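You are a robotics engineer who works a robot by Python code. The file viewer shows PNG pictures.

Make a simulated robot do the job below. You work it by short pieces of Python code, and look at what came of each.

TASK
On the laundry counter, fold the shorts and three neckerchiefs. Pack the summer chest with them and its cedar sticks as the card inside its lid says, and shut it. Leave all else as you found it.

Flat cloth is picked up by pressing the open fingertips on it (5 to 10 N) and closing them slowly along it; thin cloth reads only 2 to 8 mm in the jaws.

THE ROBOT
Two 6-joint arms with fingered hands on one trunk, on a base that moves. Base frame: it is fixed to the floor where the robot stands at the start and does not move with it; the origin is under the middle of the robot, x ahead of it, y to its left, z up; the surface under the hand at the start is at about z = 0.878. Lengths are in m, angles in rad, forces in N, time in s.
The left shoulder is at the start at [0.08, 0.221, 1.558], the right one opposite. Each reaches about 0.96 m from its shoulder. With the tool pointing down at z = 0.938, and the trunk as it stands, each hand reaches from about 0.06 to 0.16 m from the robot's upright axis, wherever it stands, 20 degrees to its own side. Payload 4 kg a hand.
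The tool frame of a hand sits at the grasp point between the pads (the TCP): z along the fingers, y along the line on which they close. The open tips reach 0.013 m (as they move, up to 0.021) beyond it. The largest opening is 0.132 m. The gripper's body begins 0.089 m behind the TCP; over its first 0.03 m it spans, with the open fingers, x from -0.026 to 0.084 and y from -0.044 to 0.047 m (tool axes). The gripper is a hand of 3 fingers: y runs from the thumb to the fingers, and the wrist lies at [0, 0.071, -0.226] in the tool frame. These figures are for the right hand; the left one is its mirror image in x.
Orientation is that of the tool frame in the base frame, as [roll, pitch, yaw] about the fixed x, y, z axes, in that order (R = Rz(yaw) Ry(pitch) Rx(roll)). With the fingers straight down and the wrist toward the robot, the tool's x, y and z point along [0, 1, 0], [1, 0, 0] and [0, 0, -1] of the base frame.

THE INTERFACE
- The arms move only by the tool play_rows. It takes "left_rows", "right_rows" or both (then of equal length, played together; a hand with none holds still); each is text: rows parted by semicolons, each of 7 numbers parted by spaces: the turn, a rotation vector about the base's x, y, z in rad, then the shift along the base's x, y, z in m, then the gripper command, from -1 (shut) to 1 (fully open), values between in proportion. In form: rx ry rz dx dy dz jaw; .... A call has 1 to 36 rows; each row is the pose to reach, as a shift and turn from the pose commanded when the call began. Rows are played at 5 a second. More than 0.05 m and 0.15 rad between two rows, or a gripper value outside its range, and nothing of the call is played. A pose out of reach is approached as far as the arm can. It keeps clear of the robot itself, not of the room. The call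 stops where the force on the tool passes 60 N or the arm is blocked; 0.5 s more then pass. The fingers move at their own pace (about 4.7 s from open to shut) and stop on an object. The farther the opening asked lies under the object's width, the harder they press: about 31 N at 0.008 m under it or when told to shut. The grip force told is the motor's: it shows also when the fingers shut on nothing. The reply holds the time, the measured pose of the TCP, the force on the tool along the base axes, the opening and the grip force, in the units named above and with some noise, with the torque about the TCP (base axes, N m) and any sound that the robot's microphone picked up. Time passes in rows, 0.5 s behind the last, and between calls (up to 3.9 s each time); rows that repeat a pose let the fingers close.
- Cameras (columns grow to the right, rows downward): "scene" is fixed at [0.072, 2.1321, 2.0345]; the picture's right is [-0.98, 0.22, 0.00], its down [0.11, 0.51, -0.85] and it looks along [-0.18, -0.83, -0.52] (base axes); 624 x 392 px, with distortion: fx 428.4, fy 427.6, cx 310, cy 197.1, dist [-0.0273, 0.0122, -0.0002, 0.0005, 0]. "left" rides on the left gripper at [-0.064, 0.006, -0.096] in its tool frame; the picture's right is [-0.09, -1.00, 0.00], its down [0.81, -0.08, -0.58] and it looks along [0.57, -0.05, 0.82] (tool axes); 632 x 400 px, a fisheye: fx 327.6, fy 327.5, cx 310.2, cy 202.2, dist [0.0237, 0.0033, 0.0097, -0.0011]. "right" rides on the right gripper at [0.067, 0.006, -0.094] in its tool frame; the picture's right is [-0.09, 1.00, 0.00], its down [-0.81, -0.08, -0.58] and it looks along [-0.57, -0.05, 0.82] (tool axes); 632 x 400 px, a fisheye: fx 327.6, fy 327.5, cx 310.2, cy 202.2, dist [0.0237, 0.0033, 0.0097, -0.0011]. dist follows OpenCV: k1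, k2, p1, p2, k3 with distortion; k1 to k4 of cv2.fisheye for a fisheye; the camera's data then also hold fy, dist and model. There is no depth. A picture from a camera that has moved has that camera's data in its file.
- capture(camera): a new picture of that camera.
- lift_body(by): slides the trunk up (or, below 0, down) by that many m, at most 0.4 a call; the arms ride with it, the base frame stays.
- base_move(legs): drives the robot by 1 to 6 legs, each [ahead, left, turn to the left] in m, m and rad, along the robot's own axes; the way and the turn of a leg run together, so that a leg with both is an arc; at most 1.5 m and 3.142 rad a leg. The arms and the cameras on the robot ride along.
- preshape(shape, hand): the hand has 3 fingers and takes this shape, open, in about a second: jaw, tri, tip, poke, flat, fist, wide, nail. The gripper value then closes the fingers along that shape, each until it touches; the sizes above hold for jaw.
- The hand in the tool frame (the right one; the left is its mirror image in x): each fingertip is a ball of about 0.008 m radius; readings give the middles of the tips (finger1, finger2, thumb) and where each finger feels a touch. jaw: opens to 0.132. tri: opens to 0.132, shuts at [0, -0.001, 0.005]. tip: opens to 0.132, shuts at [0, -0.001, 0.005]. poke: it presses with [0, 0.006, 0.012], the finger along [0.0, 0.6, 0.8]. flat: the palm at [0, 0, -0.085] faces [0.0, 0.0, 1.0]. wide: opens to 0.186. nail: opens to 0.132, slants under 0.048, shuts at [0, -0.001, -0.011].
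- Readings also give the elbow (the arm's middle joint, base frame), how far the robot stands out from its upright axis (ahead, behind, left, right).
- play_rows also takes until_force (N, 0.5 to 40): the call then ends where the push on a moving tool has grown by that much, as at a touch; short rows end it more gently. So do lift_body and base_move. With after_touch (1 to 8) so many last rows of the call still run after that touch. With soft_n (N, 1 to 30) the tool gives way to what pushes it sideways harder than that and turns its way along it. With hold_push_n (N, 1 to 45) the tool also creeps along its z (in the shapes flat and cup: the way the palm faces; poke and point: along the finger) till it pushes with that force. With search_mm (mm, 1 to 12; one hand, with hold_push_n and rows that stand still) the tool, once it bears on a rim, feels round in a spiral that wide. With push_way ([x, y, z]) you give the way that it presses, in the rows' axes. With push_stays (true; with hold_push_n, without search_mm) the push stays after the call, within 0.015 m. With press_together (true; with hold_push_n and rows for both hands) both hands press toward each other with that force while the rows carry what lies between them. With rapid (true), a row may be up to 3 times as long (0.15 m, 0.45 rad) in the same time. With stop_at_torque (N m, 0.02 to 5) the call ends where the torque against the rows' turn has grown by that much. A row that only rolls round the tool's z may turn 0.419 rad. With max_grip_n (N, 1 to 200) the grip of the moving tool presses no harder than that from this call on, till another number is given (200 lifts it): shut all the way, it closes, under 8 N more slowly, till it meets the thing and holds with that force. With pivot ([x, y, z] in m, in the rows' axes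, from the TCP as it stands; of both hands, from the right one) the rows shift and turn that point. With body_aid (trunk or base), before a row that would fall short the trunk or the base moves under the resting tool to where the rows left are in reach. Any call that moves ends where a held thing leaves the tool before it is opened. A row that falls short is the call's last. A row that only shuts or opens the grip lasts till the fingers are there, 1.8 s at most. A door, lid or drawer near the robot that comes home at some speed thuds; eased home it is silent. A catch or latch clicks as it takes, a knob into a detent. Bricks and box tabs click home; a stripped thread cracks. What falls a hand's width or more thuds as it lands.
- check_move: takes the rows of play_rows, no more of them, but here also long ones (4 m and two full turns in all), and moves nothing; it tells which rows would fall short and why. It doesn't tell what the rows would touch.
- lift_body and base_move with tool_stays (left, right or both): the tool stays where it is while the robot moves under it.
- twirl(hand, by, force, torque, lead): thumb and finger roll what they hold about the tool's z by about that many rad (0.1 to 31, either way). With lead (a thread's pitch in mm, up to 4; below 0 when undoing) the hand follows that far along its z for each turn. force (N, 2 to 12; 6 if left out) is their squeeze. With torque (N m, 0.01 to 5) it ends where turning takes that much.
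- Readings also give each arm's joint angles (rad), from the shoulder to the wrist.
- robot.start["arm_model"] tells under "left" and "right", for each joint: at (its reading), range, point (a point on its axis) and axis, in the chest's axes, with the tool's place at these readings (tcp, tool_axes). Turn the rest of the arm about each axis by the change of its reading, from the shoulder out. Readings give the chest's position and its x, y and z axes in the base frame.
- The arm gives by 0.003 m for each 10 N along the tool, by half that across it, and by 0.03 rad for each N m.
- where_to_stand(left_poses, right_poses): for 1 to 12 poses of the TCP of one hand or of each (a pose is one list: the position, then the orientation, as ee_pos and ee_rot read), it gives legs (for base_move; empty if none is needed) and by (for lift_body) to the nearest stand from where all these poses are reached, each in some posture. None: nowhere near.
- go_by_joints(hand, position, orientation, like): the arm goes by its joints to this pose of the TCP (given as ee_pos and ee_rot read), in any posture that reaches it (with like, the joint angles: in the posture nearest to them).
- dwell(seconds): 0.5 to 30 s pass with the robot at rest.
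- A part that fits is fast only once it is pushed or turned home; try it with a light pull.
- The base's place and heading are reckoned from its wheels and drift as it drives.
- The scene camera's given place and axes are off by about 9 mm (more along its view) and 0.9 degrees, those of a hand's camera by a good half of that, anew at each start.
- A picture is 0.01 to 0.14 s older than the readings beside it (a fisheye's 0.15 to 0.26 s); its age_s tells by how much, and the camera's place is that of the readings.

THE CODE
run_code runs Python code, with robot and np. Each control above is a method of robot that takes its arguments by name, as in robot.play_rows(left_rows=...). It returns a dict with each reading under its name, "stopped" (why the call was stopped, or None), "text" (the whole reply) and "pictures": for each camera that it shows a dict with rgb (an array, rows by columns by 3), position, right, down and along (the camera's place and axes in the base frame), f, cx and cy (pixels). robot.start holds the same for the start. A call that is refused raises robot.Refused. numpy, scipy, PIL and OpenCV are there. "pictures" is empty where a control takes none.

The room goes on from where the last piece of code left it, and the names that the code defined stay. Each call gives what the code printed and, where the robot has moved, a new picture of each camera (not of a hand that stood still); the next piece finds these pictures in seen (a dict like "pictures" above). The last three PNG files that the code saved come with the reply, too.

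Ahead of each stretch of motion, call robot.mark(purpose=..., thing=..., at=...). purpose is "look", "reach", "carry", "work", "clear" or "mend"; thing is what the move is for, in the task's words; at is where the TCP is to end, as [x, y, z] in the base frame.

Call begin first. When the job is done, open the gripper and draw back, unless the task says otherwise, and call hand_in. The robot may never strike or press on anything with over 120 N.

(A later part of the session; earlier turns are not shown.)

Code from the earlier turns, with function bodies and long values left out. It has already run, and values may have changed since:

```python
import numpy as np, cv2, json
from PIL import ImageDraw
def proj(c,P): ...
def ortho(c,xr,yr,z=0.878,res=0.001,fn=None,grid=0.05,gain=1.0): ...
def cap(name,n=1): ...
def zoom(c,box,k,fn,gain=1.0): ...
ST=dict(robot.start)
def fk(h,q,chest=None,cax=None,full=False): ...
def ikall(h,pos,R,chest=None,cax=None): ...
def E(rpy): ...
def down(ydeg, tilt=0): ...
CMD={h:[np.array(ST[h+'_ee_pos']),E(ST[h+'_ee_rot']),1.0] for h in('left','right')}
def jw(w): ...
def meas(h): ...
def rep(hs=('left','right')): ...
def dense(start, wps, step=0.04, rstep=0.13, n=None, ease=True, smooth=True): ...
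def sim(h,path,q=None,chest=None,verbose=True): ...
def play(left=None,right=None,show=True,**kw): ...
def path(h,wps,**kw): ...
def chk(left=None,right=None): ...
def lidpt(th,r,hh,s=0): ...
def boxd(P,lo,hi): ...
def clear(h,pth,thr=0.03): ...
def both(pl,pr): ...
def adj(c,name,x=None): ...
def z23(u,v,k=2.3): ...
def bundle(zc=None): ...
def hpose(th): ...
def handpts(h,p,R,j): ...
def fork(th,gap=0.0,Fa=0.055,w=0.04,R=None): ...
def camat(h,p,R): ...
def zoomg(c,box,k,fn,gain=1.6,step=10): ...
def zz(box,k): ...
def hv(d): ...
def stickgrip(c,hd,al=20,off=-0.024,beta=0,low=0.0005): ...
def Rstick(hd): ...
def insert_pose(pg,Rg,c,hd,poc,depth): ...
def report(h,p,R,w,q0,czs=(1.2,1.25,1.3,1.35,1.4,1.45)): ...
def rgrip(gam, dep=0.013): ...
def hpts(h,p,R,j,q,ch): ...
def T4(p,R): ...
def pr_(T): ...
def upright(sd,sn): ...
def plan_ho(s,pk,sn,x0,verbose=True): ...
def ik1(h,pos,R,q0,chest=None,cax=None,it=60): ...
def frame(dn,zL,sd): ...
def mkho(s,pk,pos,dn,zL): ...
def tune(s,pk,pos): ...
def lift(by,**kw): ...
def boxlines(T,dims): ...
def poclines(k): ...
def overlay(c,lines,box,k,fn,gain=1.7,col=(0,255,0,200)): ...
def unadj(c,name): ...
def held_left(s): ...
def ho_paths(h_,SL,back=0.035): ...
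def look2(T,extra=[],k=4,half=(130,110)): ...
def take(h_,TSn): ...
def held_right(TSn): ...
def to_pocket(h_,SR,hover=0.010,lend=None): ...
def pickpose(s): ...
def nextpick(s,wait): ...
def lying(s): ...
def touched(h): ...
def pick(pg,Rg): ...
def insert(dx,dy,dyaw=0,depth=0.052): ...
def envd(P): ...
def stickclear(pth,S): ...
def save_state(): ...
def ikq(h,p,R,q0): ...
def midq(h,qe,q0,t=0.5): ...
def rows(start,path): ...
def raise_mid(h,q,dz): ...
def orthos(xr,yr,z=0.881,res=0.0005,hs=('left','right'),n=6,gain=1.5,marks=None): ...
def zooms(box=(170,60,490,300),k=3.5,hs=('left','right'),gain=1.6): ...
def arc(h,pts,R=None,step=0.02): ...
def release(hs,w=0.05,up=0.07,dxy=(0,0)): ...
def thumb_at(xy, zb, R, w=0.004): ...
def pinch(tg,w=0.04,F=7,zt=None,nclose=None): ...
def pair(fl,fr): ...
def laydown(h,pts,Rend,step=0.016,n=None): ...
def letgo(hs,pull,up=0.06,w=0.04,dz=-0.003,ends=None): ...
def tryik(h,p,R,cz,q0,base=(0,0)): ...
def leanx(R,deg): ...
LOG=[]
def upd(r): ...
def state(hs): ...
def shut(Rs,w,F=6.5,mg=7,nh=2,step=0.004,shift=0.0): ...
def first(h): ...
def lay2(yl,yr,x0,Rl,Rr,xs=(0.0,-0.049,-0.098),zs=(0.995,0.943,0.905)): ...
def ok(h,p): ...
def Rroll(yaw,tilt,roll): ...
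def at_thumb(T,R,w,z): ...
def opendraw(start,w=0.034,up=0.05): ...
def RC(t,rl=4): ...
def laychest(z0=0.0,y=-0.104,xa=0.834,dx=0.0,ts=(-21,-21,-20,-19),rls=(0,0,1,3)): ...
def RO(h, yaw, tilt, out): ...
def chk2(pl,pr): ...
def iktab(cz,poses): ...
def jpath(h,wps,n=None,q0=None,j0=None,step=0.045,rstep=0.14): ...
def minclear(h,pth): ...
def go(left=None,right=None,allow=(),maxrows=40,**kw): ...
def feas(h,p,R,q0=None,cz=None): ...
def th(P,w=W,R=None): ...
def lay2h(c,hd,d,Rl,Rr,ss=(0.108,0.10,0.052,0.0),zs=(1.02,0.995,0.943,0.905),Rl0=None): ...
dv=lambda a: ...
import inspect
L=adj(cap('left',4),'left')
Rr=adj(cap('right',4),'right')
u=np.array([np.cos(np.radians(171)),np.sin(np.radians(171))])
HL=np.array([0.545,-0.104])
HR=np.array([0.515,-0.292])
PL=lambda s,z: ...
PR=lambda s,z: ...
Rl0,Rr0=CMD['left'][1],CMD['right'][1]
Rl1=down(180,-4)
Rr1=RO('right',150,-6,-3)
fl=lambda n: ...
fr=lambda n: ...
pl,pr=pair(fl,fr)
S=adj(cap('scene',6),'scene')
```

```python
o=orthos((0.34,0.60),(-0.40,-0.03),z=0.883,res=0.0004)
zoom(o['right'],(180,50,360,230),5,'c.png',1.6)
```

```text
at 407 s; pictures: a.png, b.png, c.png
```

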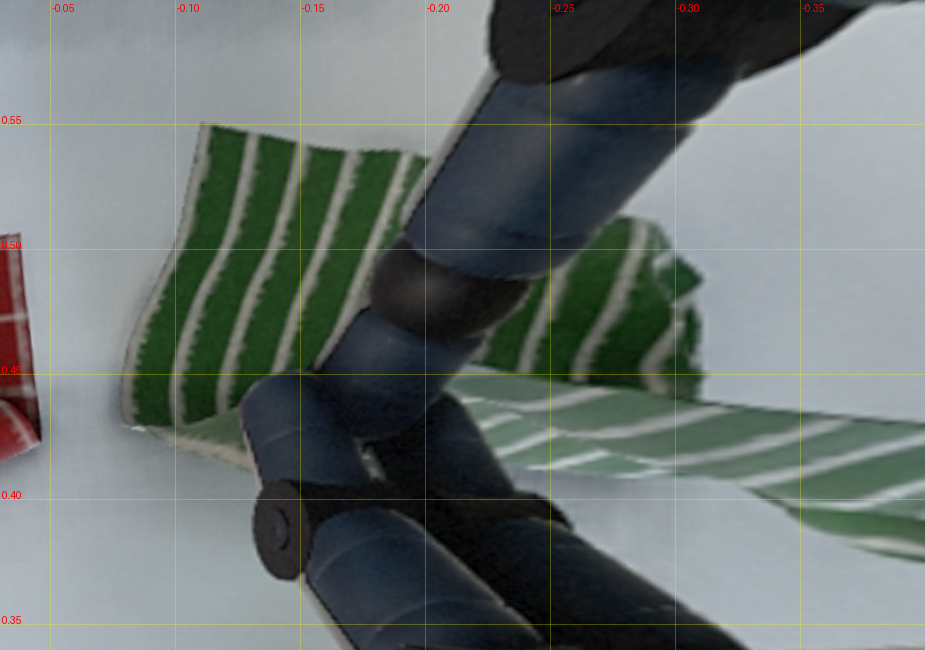

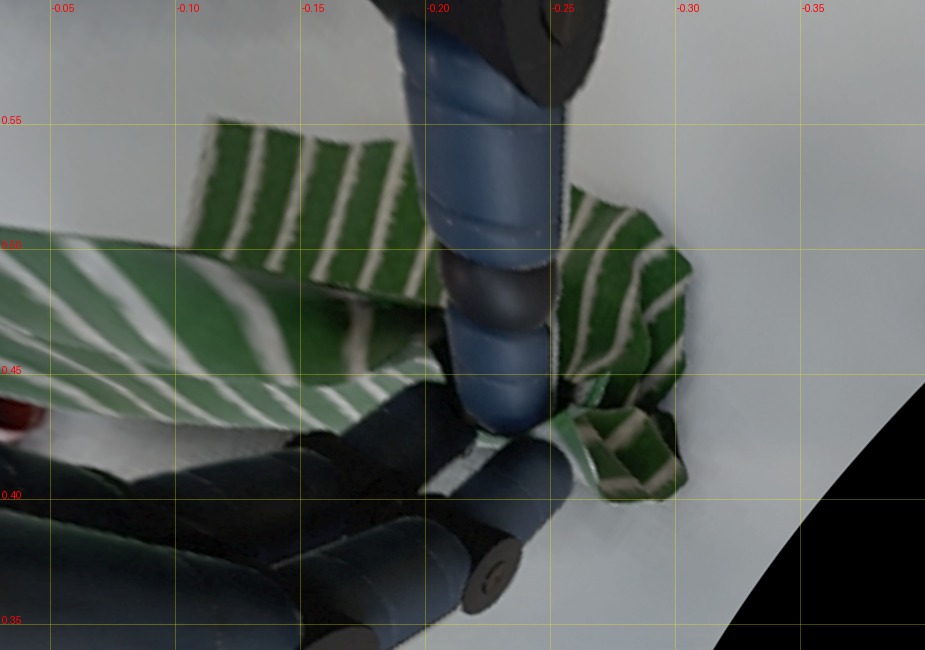

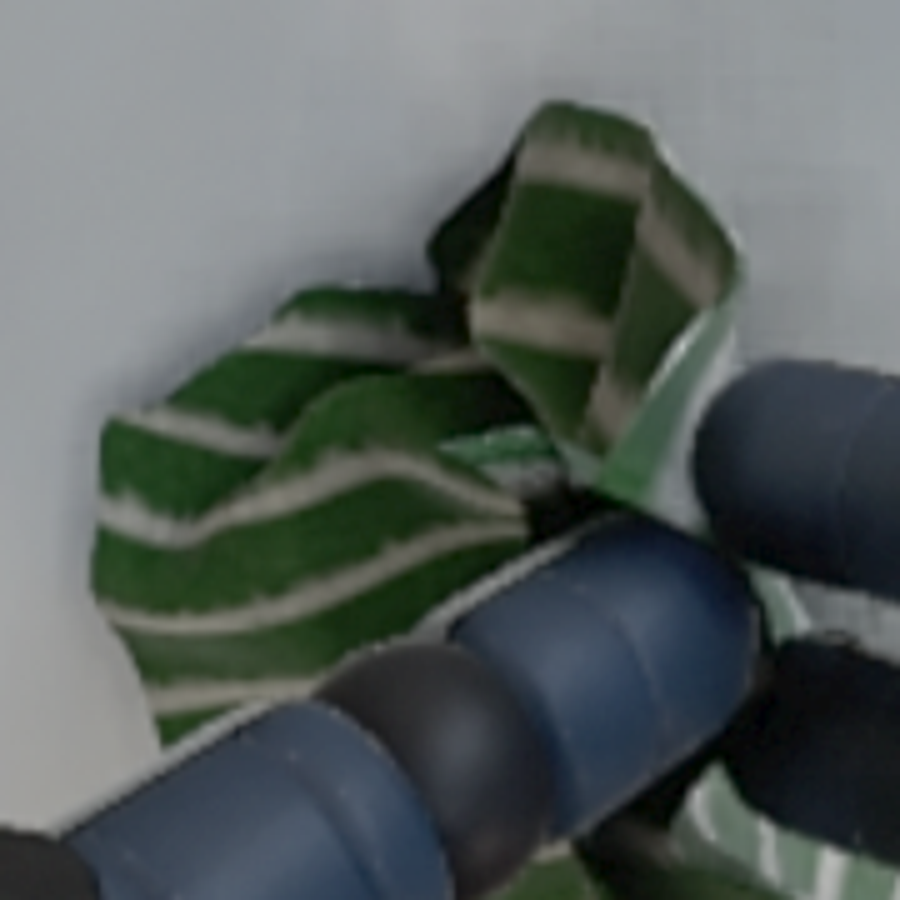

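```python
u=np.array([np.cos(np.radians(173)),np.sin(np.radians(173))])
HL=np.array([0.405,-0.098]);HR=np.array([0.382,-0.287])
PL=lambda s,z:np.r_[HL-u*s,z];PR=lambda s,z:np.r_[HR-u*s,z]
Rr2=RO('right',148,-6,-4)
fl=lambda n:path('left',[(PL(0,1.135),Rl1,-1)],step=0.018,n=n)
fr=lambda n:path('right',[(PR(0,1.135),Rr2,-1)],step=0.018,n=n)
pl,pr=pair(fl,fr);print(len(pl));both(pl,pr)
robot.mark(purpose='mend',thing='green neckerchief',at=list(pl[-1][0]))
go(pl,pr)
o=zooms((150,0,480,300),3)
S=adj(cap('scene',6),'scene');zoom(S,(110,100,210,200),8,'c.png',1.3)
```

```text
9
   arms apart: (0.022, 7, (np.int64(13), np.int64(13)))
right n 9 bad rows [3, 4, 5, 6, 7, 8] maxerr 0.0429 max dq 0.07 qend [0.01 0.11 2.57 2.65 2.01 0.13] q5 range 1.55 2.01 wrist [ 0.32 -0.22  1.22] [ 0.34 -0.22  1.33]
Traceback (most recent call last):
  File "code181", line 9, in <module>
    go(pl,pr)
    ~~^^^^^^^
  File "code135", line 26, in go
    if not ok(h,p): sim(h,p);raise RuntimeError('unreachable '+h)
                             ^^^^^^^^^^^^^^^^^^^^^^^^^^^^^^^^^^^^
RuntimeError: unreachable right
at 407 s; pictures: none, as the robot has not moved
```

```python
q0=np.array(ST['right_joint angles'])
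for cz in (1.41,1.46,1.50,1.54):
    print('cz',cz)
    for p in [(0.39,-0.287,1.135),(0.40,-0.287,1.11),(0.45,-0.29,1.05),(0.505,-0.3,0.995),(0.45,-0.29,0.94),(0.405,-0.287,0.895)]:
        res=[]
        for yaw,tilt in ((148,-6),(148,0),(148,6),(140,0),(140,-6)):
            f=feas('right',np.array(p),RO('right',yaw,tilt,-4),q0,cz)
            res.append(f)
        print(p,res)
```

```text
cz 1.41
(0.39, -0.287, 1.135) [None, None, None, None, None]
(0.4, -0.287, 1.11) [None, None, None, None, None]
(0.45, -0.29, 1.05) [[0.02, 0.02, 2.4, 2.71, 1.7, 0.3], [0.06, 0.09, 2.35, 2.77, 1.81, 0.27], [0.09, 0.15, 2.3, 2.82, 1.9, 0.25], [0.03, 0.1, 2.33, 2.67, 1.85, 0.37], [-0.01, 0.04, 2.37, 2.6, 1.75, 0.4]]
(0.505, -0.3, 0.995) [[0.04, 0.06, 2.16, 2.73, 1.51, 0.37], [0.07, 0.12, 2.11, 2.79, 1.61, 0.33], [0.1, 0.18, 2.05, 2.84, 1.7, 0.31], [0.06, 0.13, 2.09, 2.7, 1.65, 0.45], [0.02, 0.08, 2.13, 2.62, 1.56, 0.49]]
(0.45, -0.29, 0.94) [[0.02, -0.16, 2.2, 2.7, 1.36, 0.45], [0.06, -0.09, 2.17, 2.78, 1.47, 0.4], [0.09, -0.03, 2.12, 2.84, 1.57, 0.36], [0.03, -0.07, 2.15, 2.69, 1.53, 0.53], [-0.01, -0.13, 2.18, 2.6, 1.44, 0.59]]
(0.405, -0.287, 0.895) [[0.01, -0.32, 2.21, 2.68, 1.22, 0.53], [0.05, -0.26, 2.18, 2.76, 1.33, 0.46], [0.09, -0.19, 2.15, 2.84, 1.44, 0.4], [0.03, -0.24, 2.17, 2.68, 1.4, 0.6], [-0.02, -0.29, 2.19, 2.58, 1.31, 0.68]]
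cz 1.46
(0.39, -0.287, 1.135) [None, [0.06, 0.04, 2.56, 2.75, 1.96, 0.2], None, [0.03, 0.05, 2.54, 2.64, 1.99, 0.29], None]
(0.4, -0.287, 1.11) [[0.01, -0.08, 2.55, 2.7, 1.75, 0.28], [0.06, -0.01, 2.51, 2.76, 1.87, 0.24], [0.09, 0.06, 2.45, 2.81, 1.97, 0.22], [0.03, 0.01, 2.49, 2.66, 1.9, 0.34], [-0.03, -0.06, 2.52, 2.58, 1.8, 0.38]]
(0.45, -0.29, 1.05) [[0.02, -0.08, 2.32, 2.71, 1.54, 0.37], [0.06, -0.01, 2.28, 2.78, 1.65, 0.33], [0.09, 0.05, 2.23, 2.83, 1.75, 0.3], [0.03, 0.01, 2.26, 2.68, 1.7, 0.44], [-0.01, -0.05, 2.3, 2.61, 1.6, 0.49]]
(0.505, -0.3, 0.995) [[0.04, -0.01, 2.07, 2.72, 1.37, 0.43], [0.07, 0.05, 2.02, 2.79, 1.47, 0.38], [0.1, 0.11, 1.97, 2.84, 1.56, 0.35], [0.06, 0.07, 2.0, 2.7, 1.52, 0.51], [0.02, 0.02, 2.04, 2.62, 1.43, 0.56]]
(0.45, -0.29, 0.94) [[0.02, -0.2, 2.09, 2.68, 1.22, 0.52], [0.06, -0.14, 2.06, 2.77, 1.33, 0.45], [0.09, -0.08, 2.02, 2.83, 1.43, 0.4], [0.03, -0.12, 2.04, 2.68, 1.39, 0.6], [-0.01, -0.17, 2.07, 2.59, 1.31, 0.67]]
(0.405, -0.287, 0.895) [[0.01, -0.34, 2.07, 2.65, 1.09, 0.61], [0.05, -0.28, 2.05, 2.75, 1.19, 0.52], [0.09, -0.22, 2.02, 2.83, 1.29, 0.44], [0.03, -0.26, 2.04, 2.66, 1.26, 0.67], [-0.02, -0.31, 2.05, 2.55, 1.18, 0.77]]
cz 1.5
(0.39, -0.287, 1.135) [[0.01, -0.15, 2.55, 2.7, 1.69, 0.31], [0.06, -0.07, 2.51, 2.77, 1.81, 0.27], [0.1, -0.0, 2.46, 2.82, 1.92, 0.24], [0.03, -0.05, 2.49, 2.67, 1.86, 0.37], [-0.03, -0.12, 2.53, 2.59, 1.75, 0.41]]
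(0.4, -0.287, 1.11) [[0.01, -0.17, 2.49, 2.71, 1.61, 0.35], [0.05, -0.1, 2.45, 2.77, 1.72, 0.3], [0.09, -0.03, 2.4, 2.83, 1.83, 0.27], [0.03, -0.08, 2.43, 2.68, 1.77, 0.41], [-0.03, -0.15, 2.46, 2.6, 1.67, 0.46]]
(0.45, -0.29, 1.05) [[0.02, -0.13, 2.25, 2.71, 1.42, 0.43], [0.06, -0.07, 2.21, 2.78, 1.53, 0.38], [0.09, -0.01, 2.16, 2.84, 1.63, 0.34], [0.03, -0.05, 2.19, 2.69, 1.58, 0.5], [-0.01, -0.11, 2.22, 2.61, 1.49, 0.56]]
(0.505, -0.3, 0.995) [[0.04, -0.04, 1.98, 2.71, 1.26, 0.48], [0.07, 0.02, 1.94, 2.78, 1.36, 0.42], [0.1, 0.08, 1.89, 2.84, 1.45, 0.38], [0.06, 0.04, 1.92, 2.69, 1.41, 0.56], [0.02, -0.02, 1.95, 2.61, 1.33, 0.62]]
(0.45, -0.29, 0.94) [[0.02, -0.21, 1.99, 2.66, 1.12, 0.58], [0.06, -0.16, 1.96, 2.75, 1.22, 0.5], [0.09, -0.1, 1.92, 2.83, 1.32, 0.44], [0.03, -0.14, 1.94, 2.67, 1.28, 0.65], [-0.01, -0.19, 1.96, 2.56, 1.2, 0.74]]
(0.405, -0.287, 0.895) [[0.01, -0.34, 1.96, 2.61, 0.99, 0.68], [0.05, -0.28, 1.94, 2.72, 1.08, 0.57], [0.09, -0.23, 1.91, 2.81, 1.18, 0.48], [0.03, -0.27, 1.93, 2.64, 1.16, 0.73], [-0.02, -0.31, 1.94, 2.52, 1.09, 0.84]]
cz 1.54
(0.39, -0.287, 1.135) [[0.01, -0.23, 2.48, 2.71, 1.55, 0.37], [0.06, -0.16, 2.45, 2.78, 1.67, 0.32], [0.1, -0.09, 2.4, 2.83, 1.78, 0.28], [0.03, -0.14, 2.43, 2.68, 1.72, 0.44], [-0.03, -0.2, 2.46, 2.6, 1.62, 0.49]]
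(0.4, -0.287, 1.11) [[0.01, -0.25, 2.41, 2.71, 1.47, 0.41], [0.06, -0.18, 2.38, 2.78, 1.59, 0.35], [0.09, -0.11, 2.34, 2.84, 1.7, 0.31], [0.03, -0.16, 2.36, 2.68, 1.64, 0.48], [-0.03, -0.22, 2.39, 2.6, 1.55, 0.54]]
(0.45, -0.29, 1.05) [[0.02, -0.18, 2.16, 2.7, 1.31, 0.48], [0.06, -0.11, 2.13, 2.77, 1.41, 0.42], [0.09, -0.05, 2.08, 2.84, 1.51, 0.38], [0.03, -0.09, 2.11, 2.69, 1.47, 0.56], [-0.01, -0.15, 2.14, 2.6, 1.38, 0.62]]
(0.505, -0.3, 0.995) [[0.04, -0.06, 1.88, 2.69, 1.15, 0.53], [0.07, -0.0, 1.85, 2.77, 1.25, 0.47], [0.1, 0.05, 1.8, 2.83, 1.34, 0.42], [0.06, 0.01, 1.83, 2.68, 1.31, 0.61], [0.02, -0.04, 1.86, 2.59, 1.23, 0.69]]
(0.45, -0.29, 0.94) [[0.02, -0.22, 1.87, 2.63, 1.02, 0.64], [0.06, -0.16, 1.85, 2.73, 1.11, 0.55], [0.09, -0.11, 1.81, 2.81, 1.2, 0.48], [0.03, -0.15, 1.83, 2.65, 1.18, 0.71], [-0.01, -0.19, 1.85, 2.54, 1.11, 0.81]]
(0.405, -0.287, 0.895) [[0.01, -0.33, 1.83, 2.57, 0.89, 0.75], [0.05, -0.28, 1.82, 2.7, 0.98, 0.62], [0.09, -0.22, 1.79, 2.79, 1.07, 0.53], [0.03, -0.26, 1.8, 2.61, 1.06, 0.79], [-0.02, -0.3, 1.81, 2.48, 1.0, 0.92]]
at 407 s; pictures: none, as the robot has not moved
```

```python
robot.mark(purpose='mend',thing='green neckerchief',at=list(PL(0,1.135)))
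lift(0.09)
HR=np.array([0.39,-0.287]);HL=np.array([0.412,-0.099])
Rr2=RO('right',148,-4,-4)
fl=lambda n:path('left',[(PL(0,1.135),Rl1,-1)],step=0.016,n=n)
fr=lambda n:path('right',[(PR(0,1.135),Rr2,-1)],step=0.016,n=n)
pl,pr=pair(fl,fr);print(len(pl));both(pl,pr)
go(pl,pr)
o=zooms((150,0,480,300),3)
S=adj(cap('scene',6),'scene');zoom(S,(110,100,210,200),8,'c.png',1.3)
```

```text
t 408.6 stopped None chest [0.0011, -0.0006, 1.5001]
  left pos [0.4242, -0.0849, 1.0943] rot [-3.07, 0.0, -1.571] F [0.5, 0.0, -1.9] T [0.02, -0.06, -0.05] w 0.003 gf 21.6 q [-0.871, 0.178, 0.0, 2.044, -0.564, -1.649, -2.484]
  right pos [0.3934, -0.2722, 1.0836] rot [-3.035, -0.054, -2.104] F [0.2, -0.3, 0.0] T [0.03, 0.04, 0.01] w 0.0083 gf 22.4 q [-0.03, -0.262, 0.0, 2.468, 2.712, 1.506, 0.408]
5
   arms apart: (0.025, 4, (np.int64(13), np.int64(13)))
t 410.2 stopped None chest [0.0011, -0.0007, 1.5001]
  left pos [0.4123, -0.0995, 1.1359] rot [-3.07, 0.0, -1.571] F [0.1, -0.4, -2.4] T [0.08, -0.15, -0.03] w 0.003 gf 21.8 q [-0.918, 0.251, 0.0, 2.086, -0.599, -1.765, -2.519]
  right pos [0.3896, -0.2872, 1.1352] rot [-3.073, -0.073, -2.129] F [0.2, 0.0, 0.0] T [-0.04, 0.03, -0.01] w 0.0083 gf 22.0 q [0.028, -0.127, 0.0, 2.548, 2.728, 1.733, 0.286]
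at 411 s; pictures: scene, right, left, a.png, b.png, c.png
```

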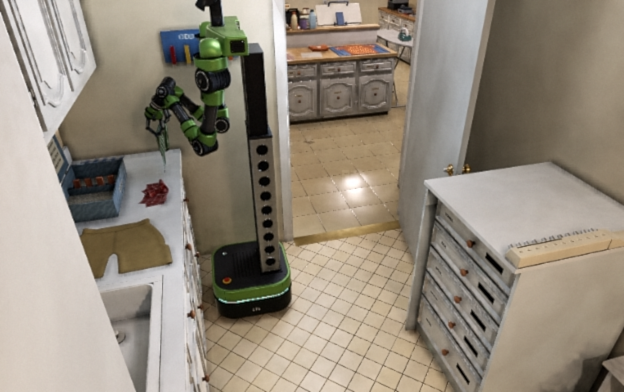

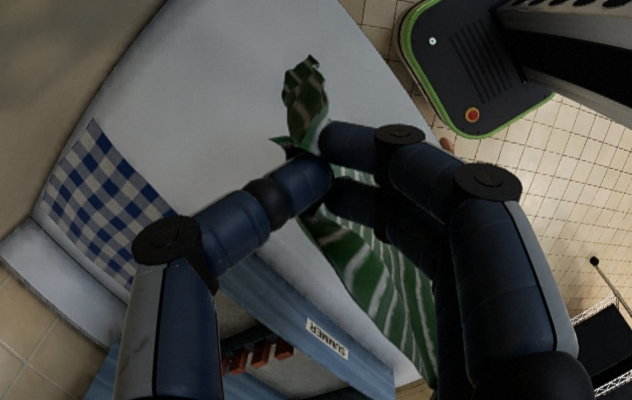

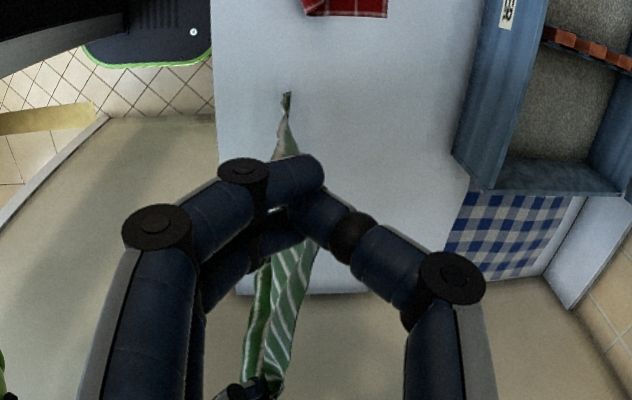

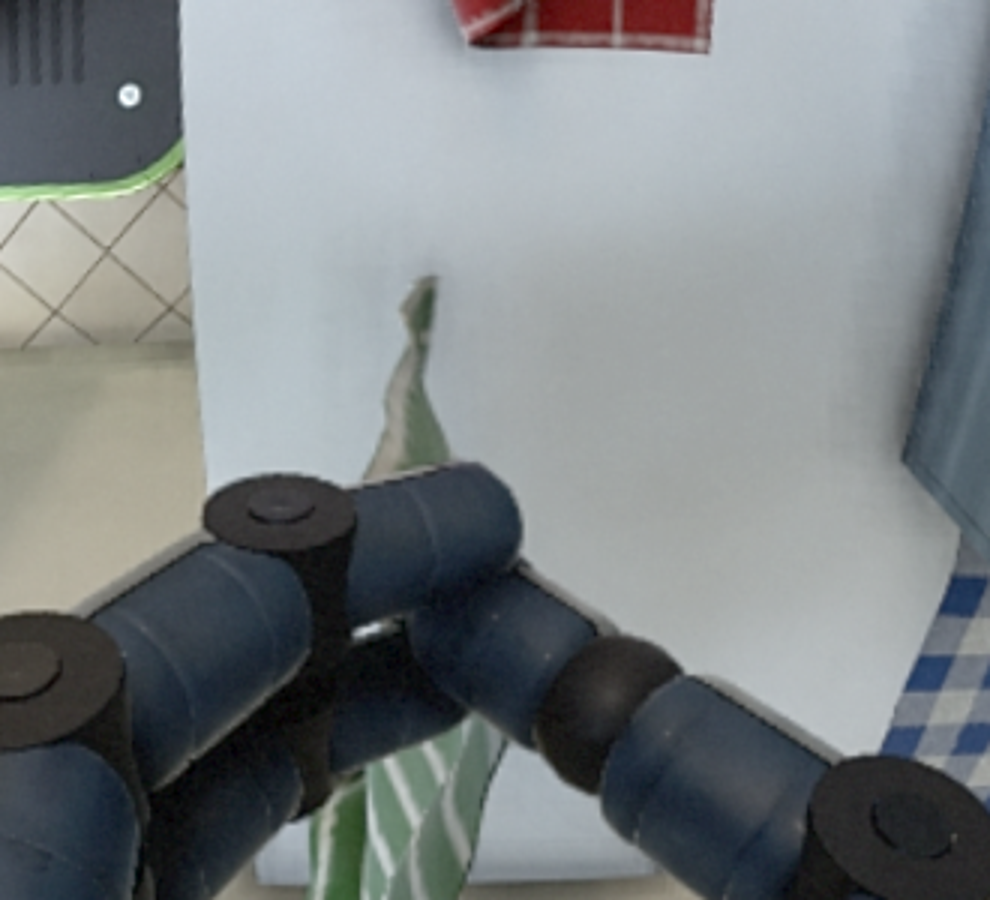

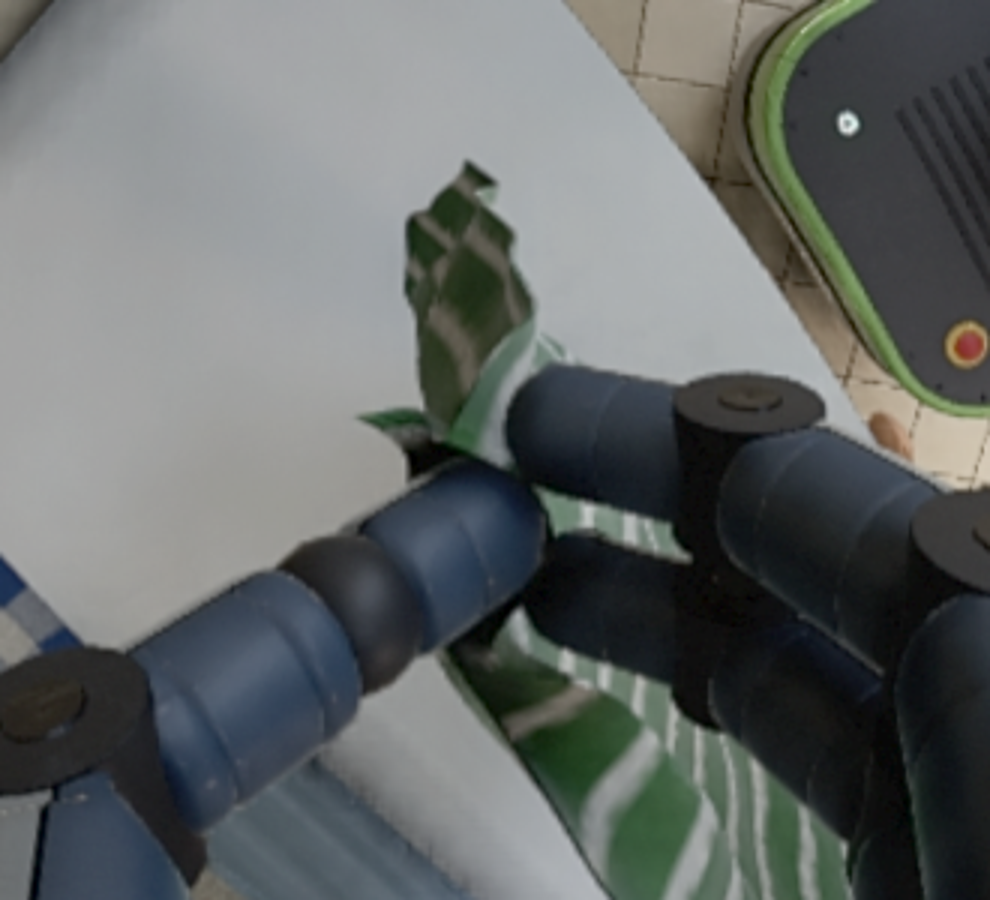

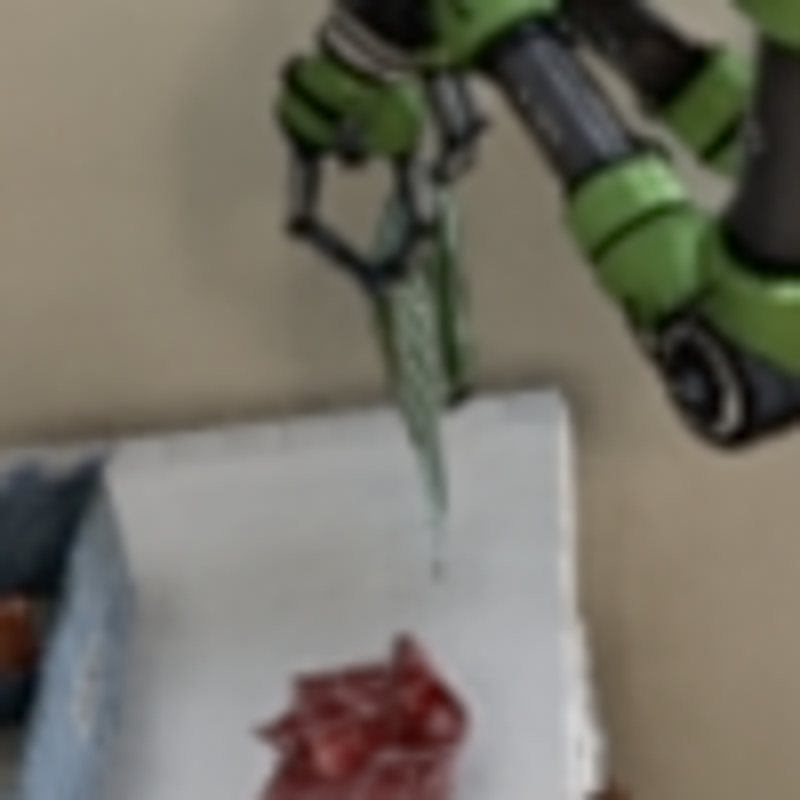

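```python
fl=lambda n:path('left',[(PL(0.012,1.118),Rl1,-1),(PL(0.06,1.068),Rl1,-1),(PL(0.122,1.008),Rl1,-1)],step=0.014,n=n)
fr=lambda n:path('right',[(PR(0.012,1.112),Rr2,-1),(PR(0.06,1.06),Rr2,-1),(PR(0.122,1.0),Rr2,-1)],step=0.014,n=n)
pl,pr=pair(fl,fr);print(len(pl));both(pl,pr)
robot.mark(purpose='work',thing='green neckerchief',at=list(pl[-1][0]))
go(pl,pr)
o=orthos((0.33,0.60),(-0.40,-0.03),z=0.883,res=0.0004)
S=adj(cap('scene',6),'scene');zoom(S,(100,110,200,210),8,'c.png',1.3)
```

```text
15
   arms apart: (0.024, 2, (np.int64(13), np.int64(13)))
t 414.5 stopped None chest [0.0015, -0.0006, 1.5001]
  left pos [0.5337, -0.1139, 1.0091] rot [-3.072, 0.0, -1.571] F [0.1, 0.2, -1.9] T [-0.01, -0.14, -0.04] w 0.003 gf 21.9 q [-0.74, 0.335, 0.0, 1.555, -0.508, -1.306, -2.416]
  right pos [0.5113, -0.3024, 1.0] rot [-3.073, -0.075, -2.129] F [0.1, 0.0, 0.2] T [0.01, 0.01, 0.0] w 0.0083 gf 21.6 q [0.059, -0.005, 0.0, 1.967, 2.738, 1.302, 0.442]
at 415 s; pictures: scene, right, left, a.png, b.png, c.png
```

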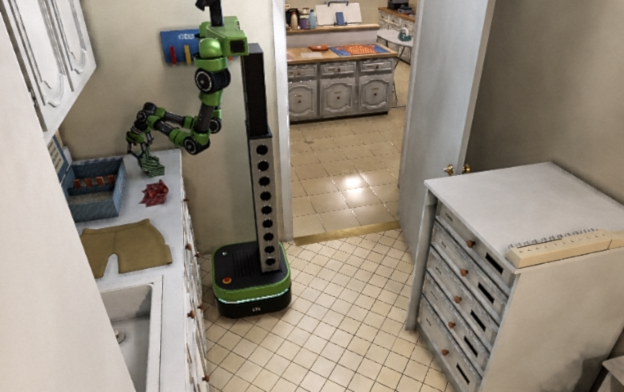

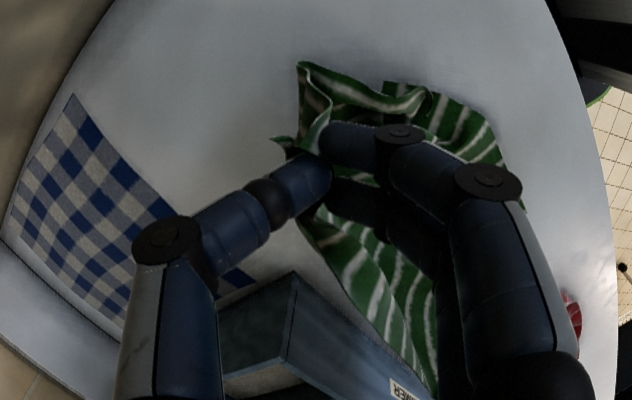

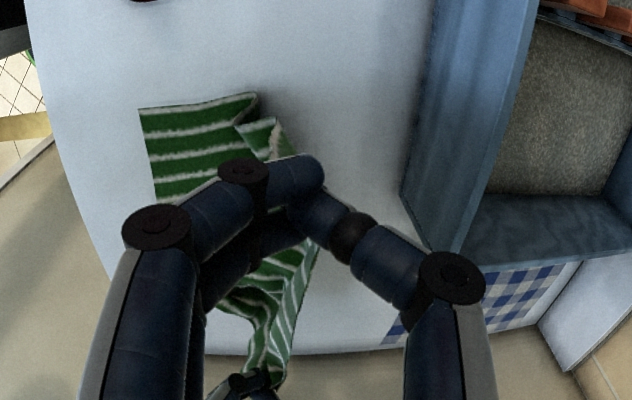

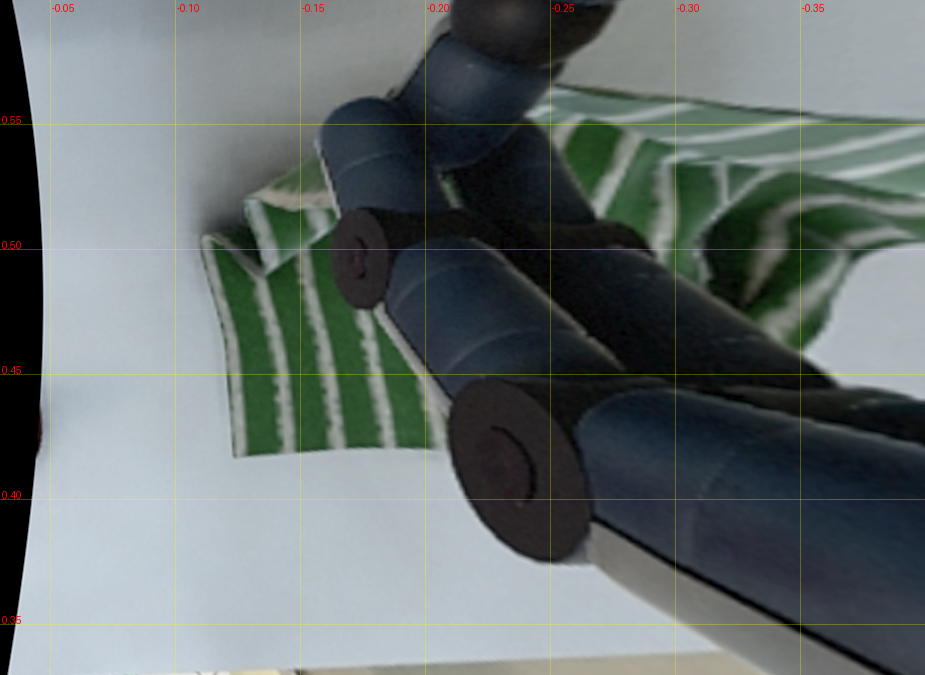

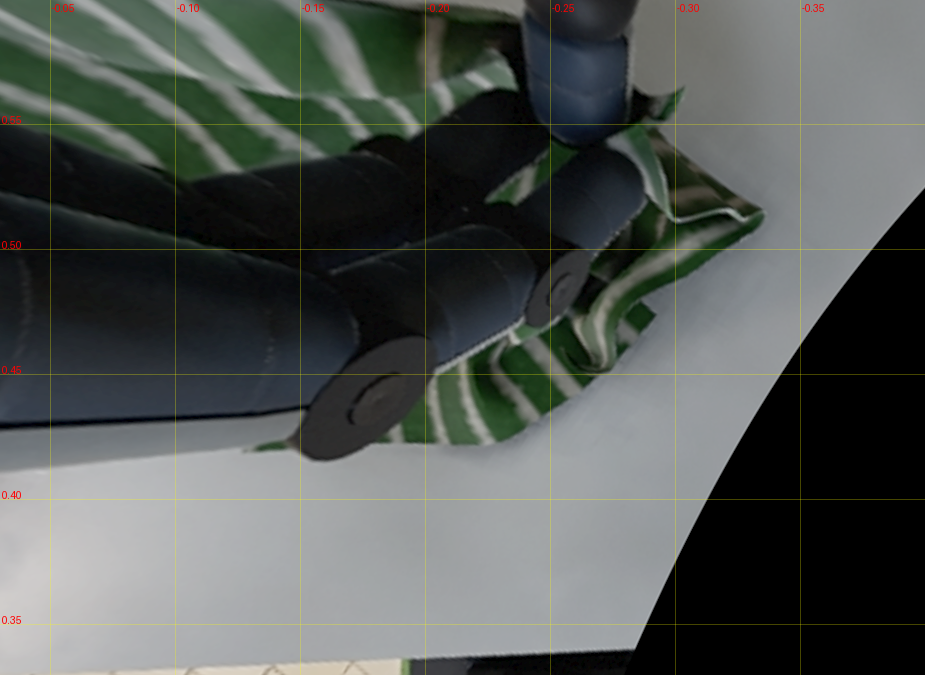

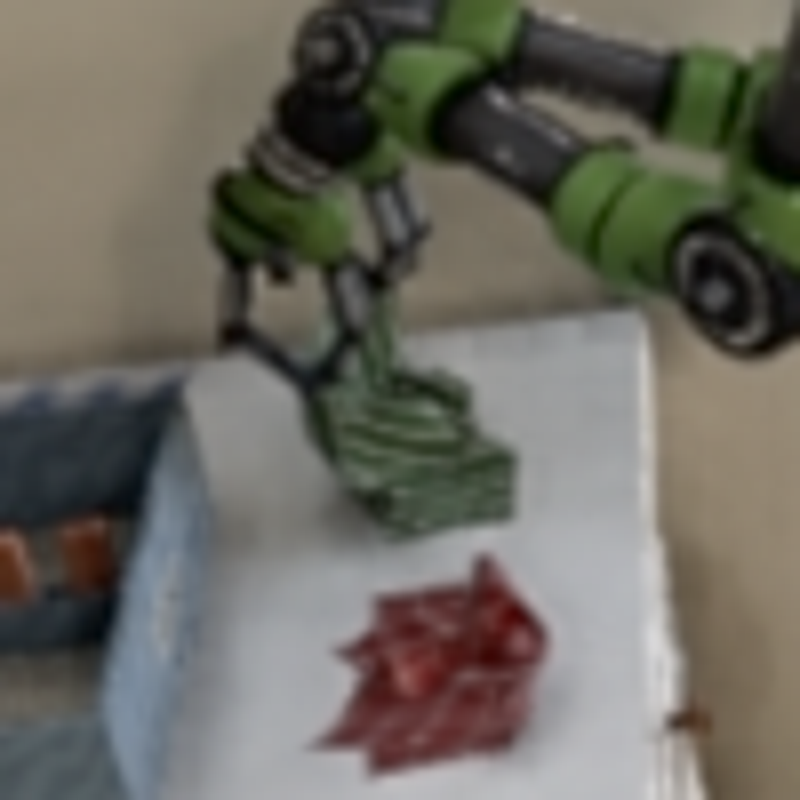

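```python
zoom(o['right'],(260,40,540,260),4,'a.png',1.7)
zoom(o['left'],(120,70,360,400),3,'b.png',1.5)
S=adj(cap('scene',12),'scene');zoom(S,(130,145,175,185),20,'c.png',1.3)
```

```text
at 416 s; pictures: a.png, b.png, c.png
```

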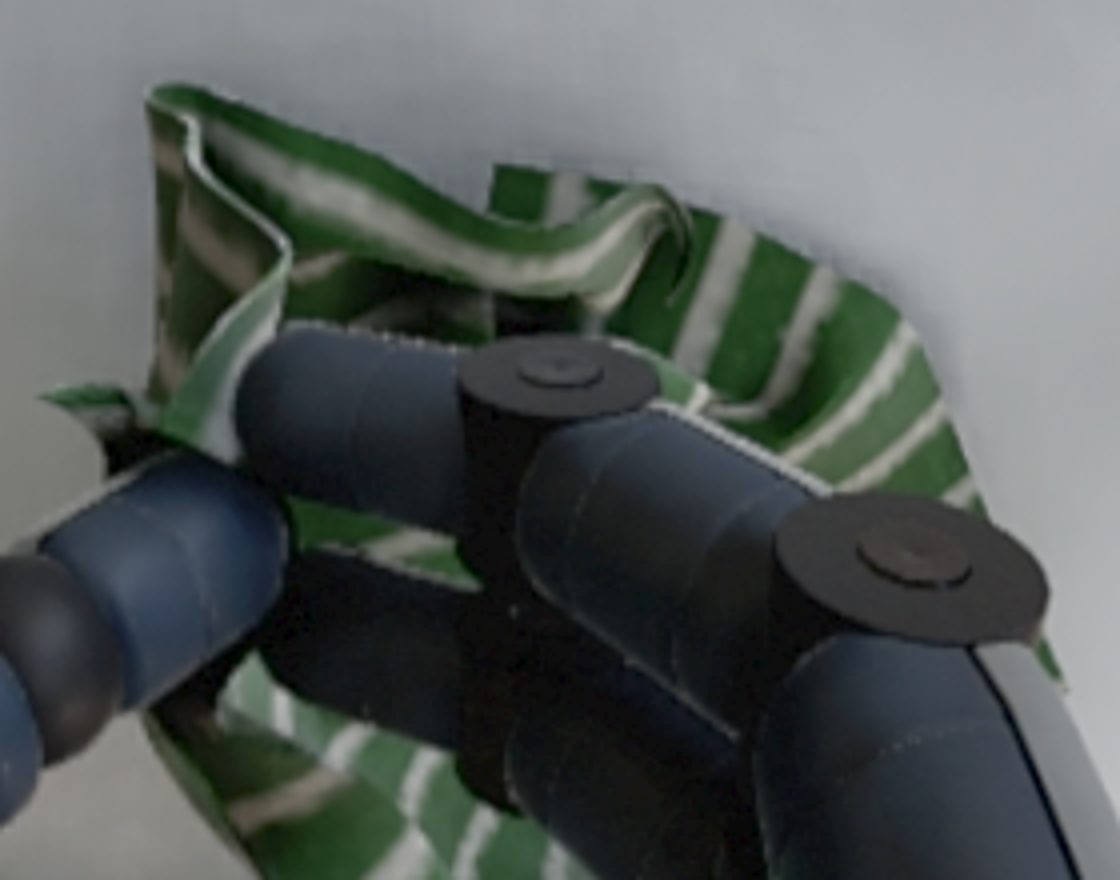

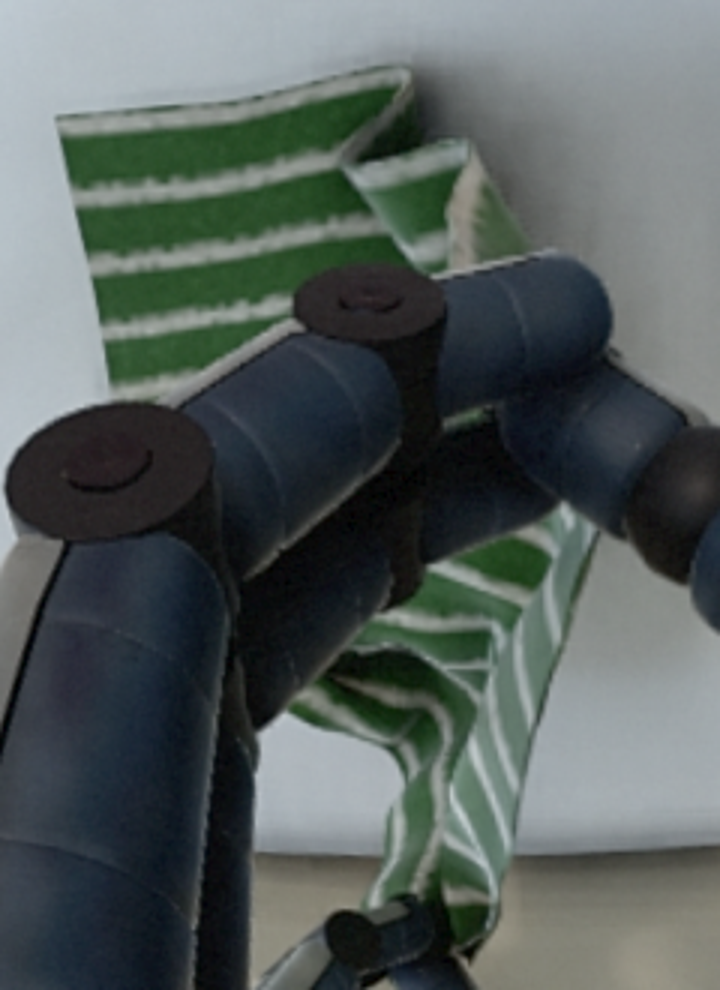

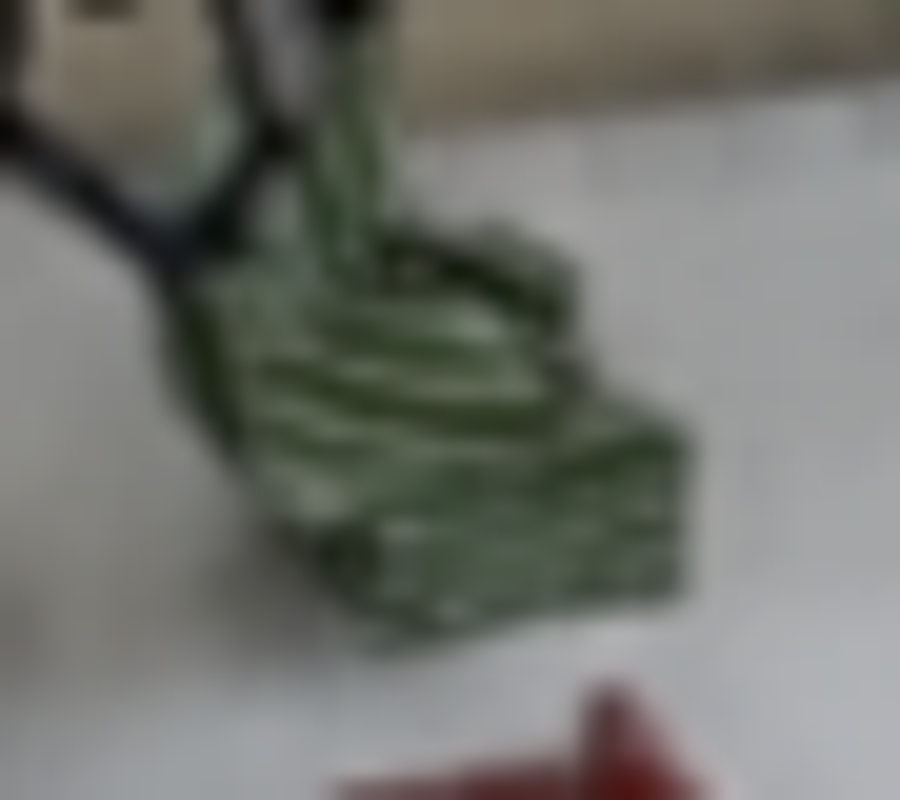

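```python
pL,pR=meas('left')[0],meas('right')[0]
def ruler(c,box,k,fn,gain=1.7,dz=-0.01):
    im=zoom(c,box,k,fn,gain);d=ImageDraw.Draw(im)
    e=(pR-pL)/np.linalg.norm(pR-pL)
    for i in range(0,11):
        uv=proj(c,np.array([pL+e*0.0197*i+[0,0,dz]]))[0];x,y=(uv[0]-box[0])*k,(uv[1]-box[1])*k
        d.ellipse([x-3,y-3,x+3,y+3],outline=(255,0,0));d.text((x+5,y),str(i),fill=(255,255,0))
    im.save(fn)
ruler(o['right'],(260,130,480,400),4,'a.png');ruler(o['left'],(200,170,380,400),4.5,'b.png',1.3)
```

```text
at 416 s; pictures: a.png, b.png
```

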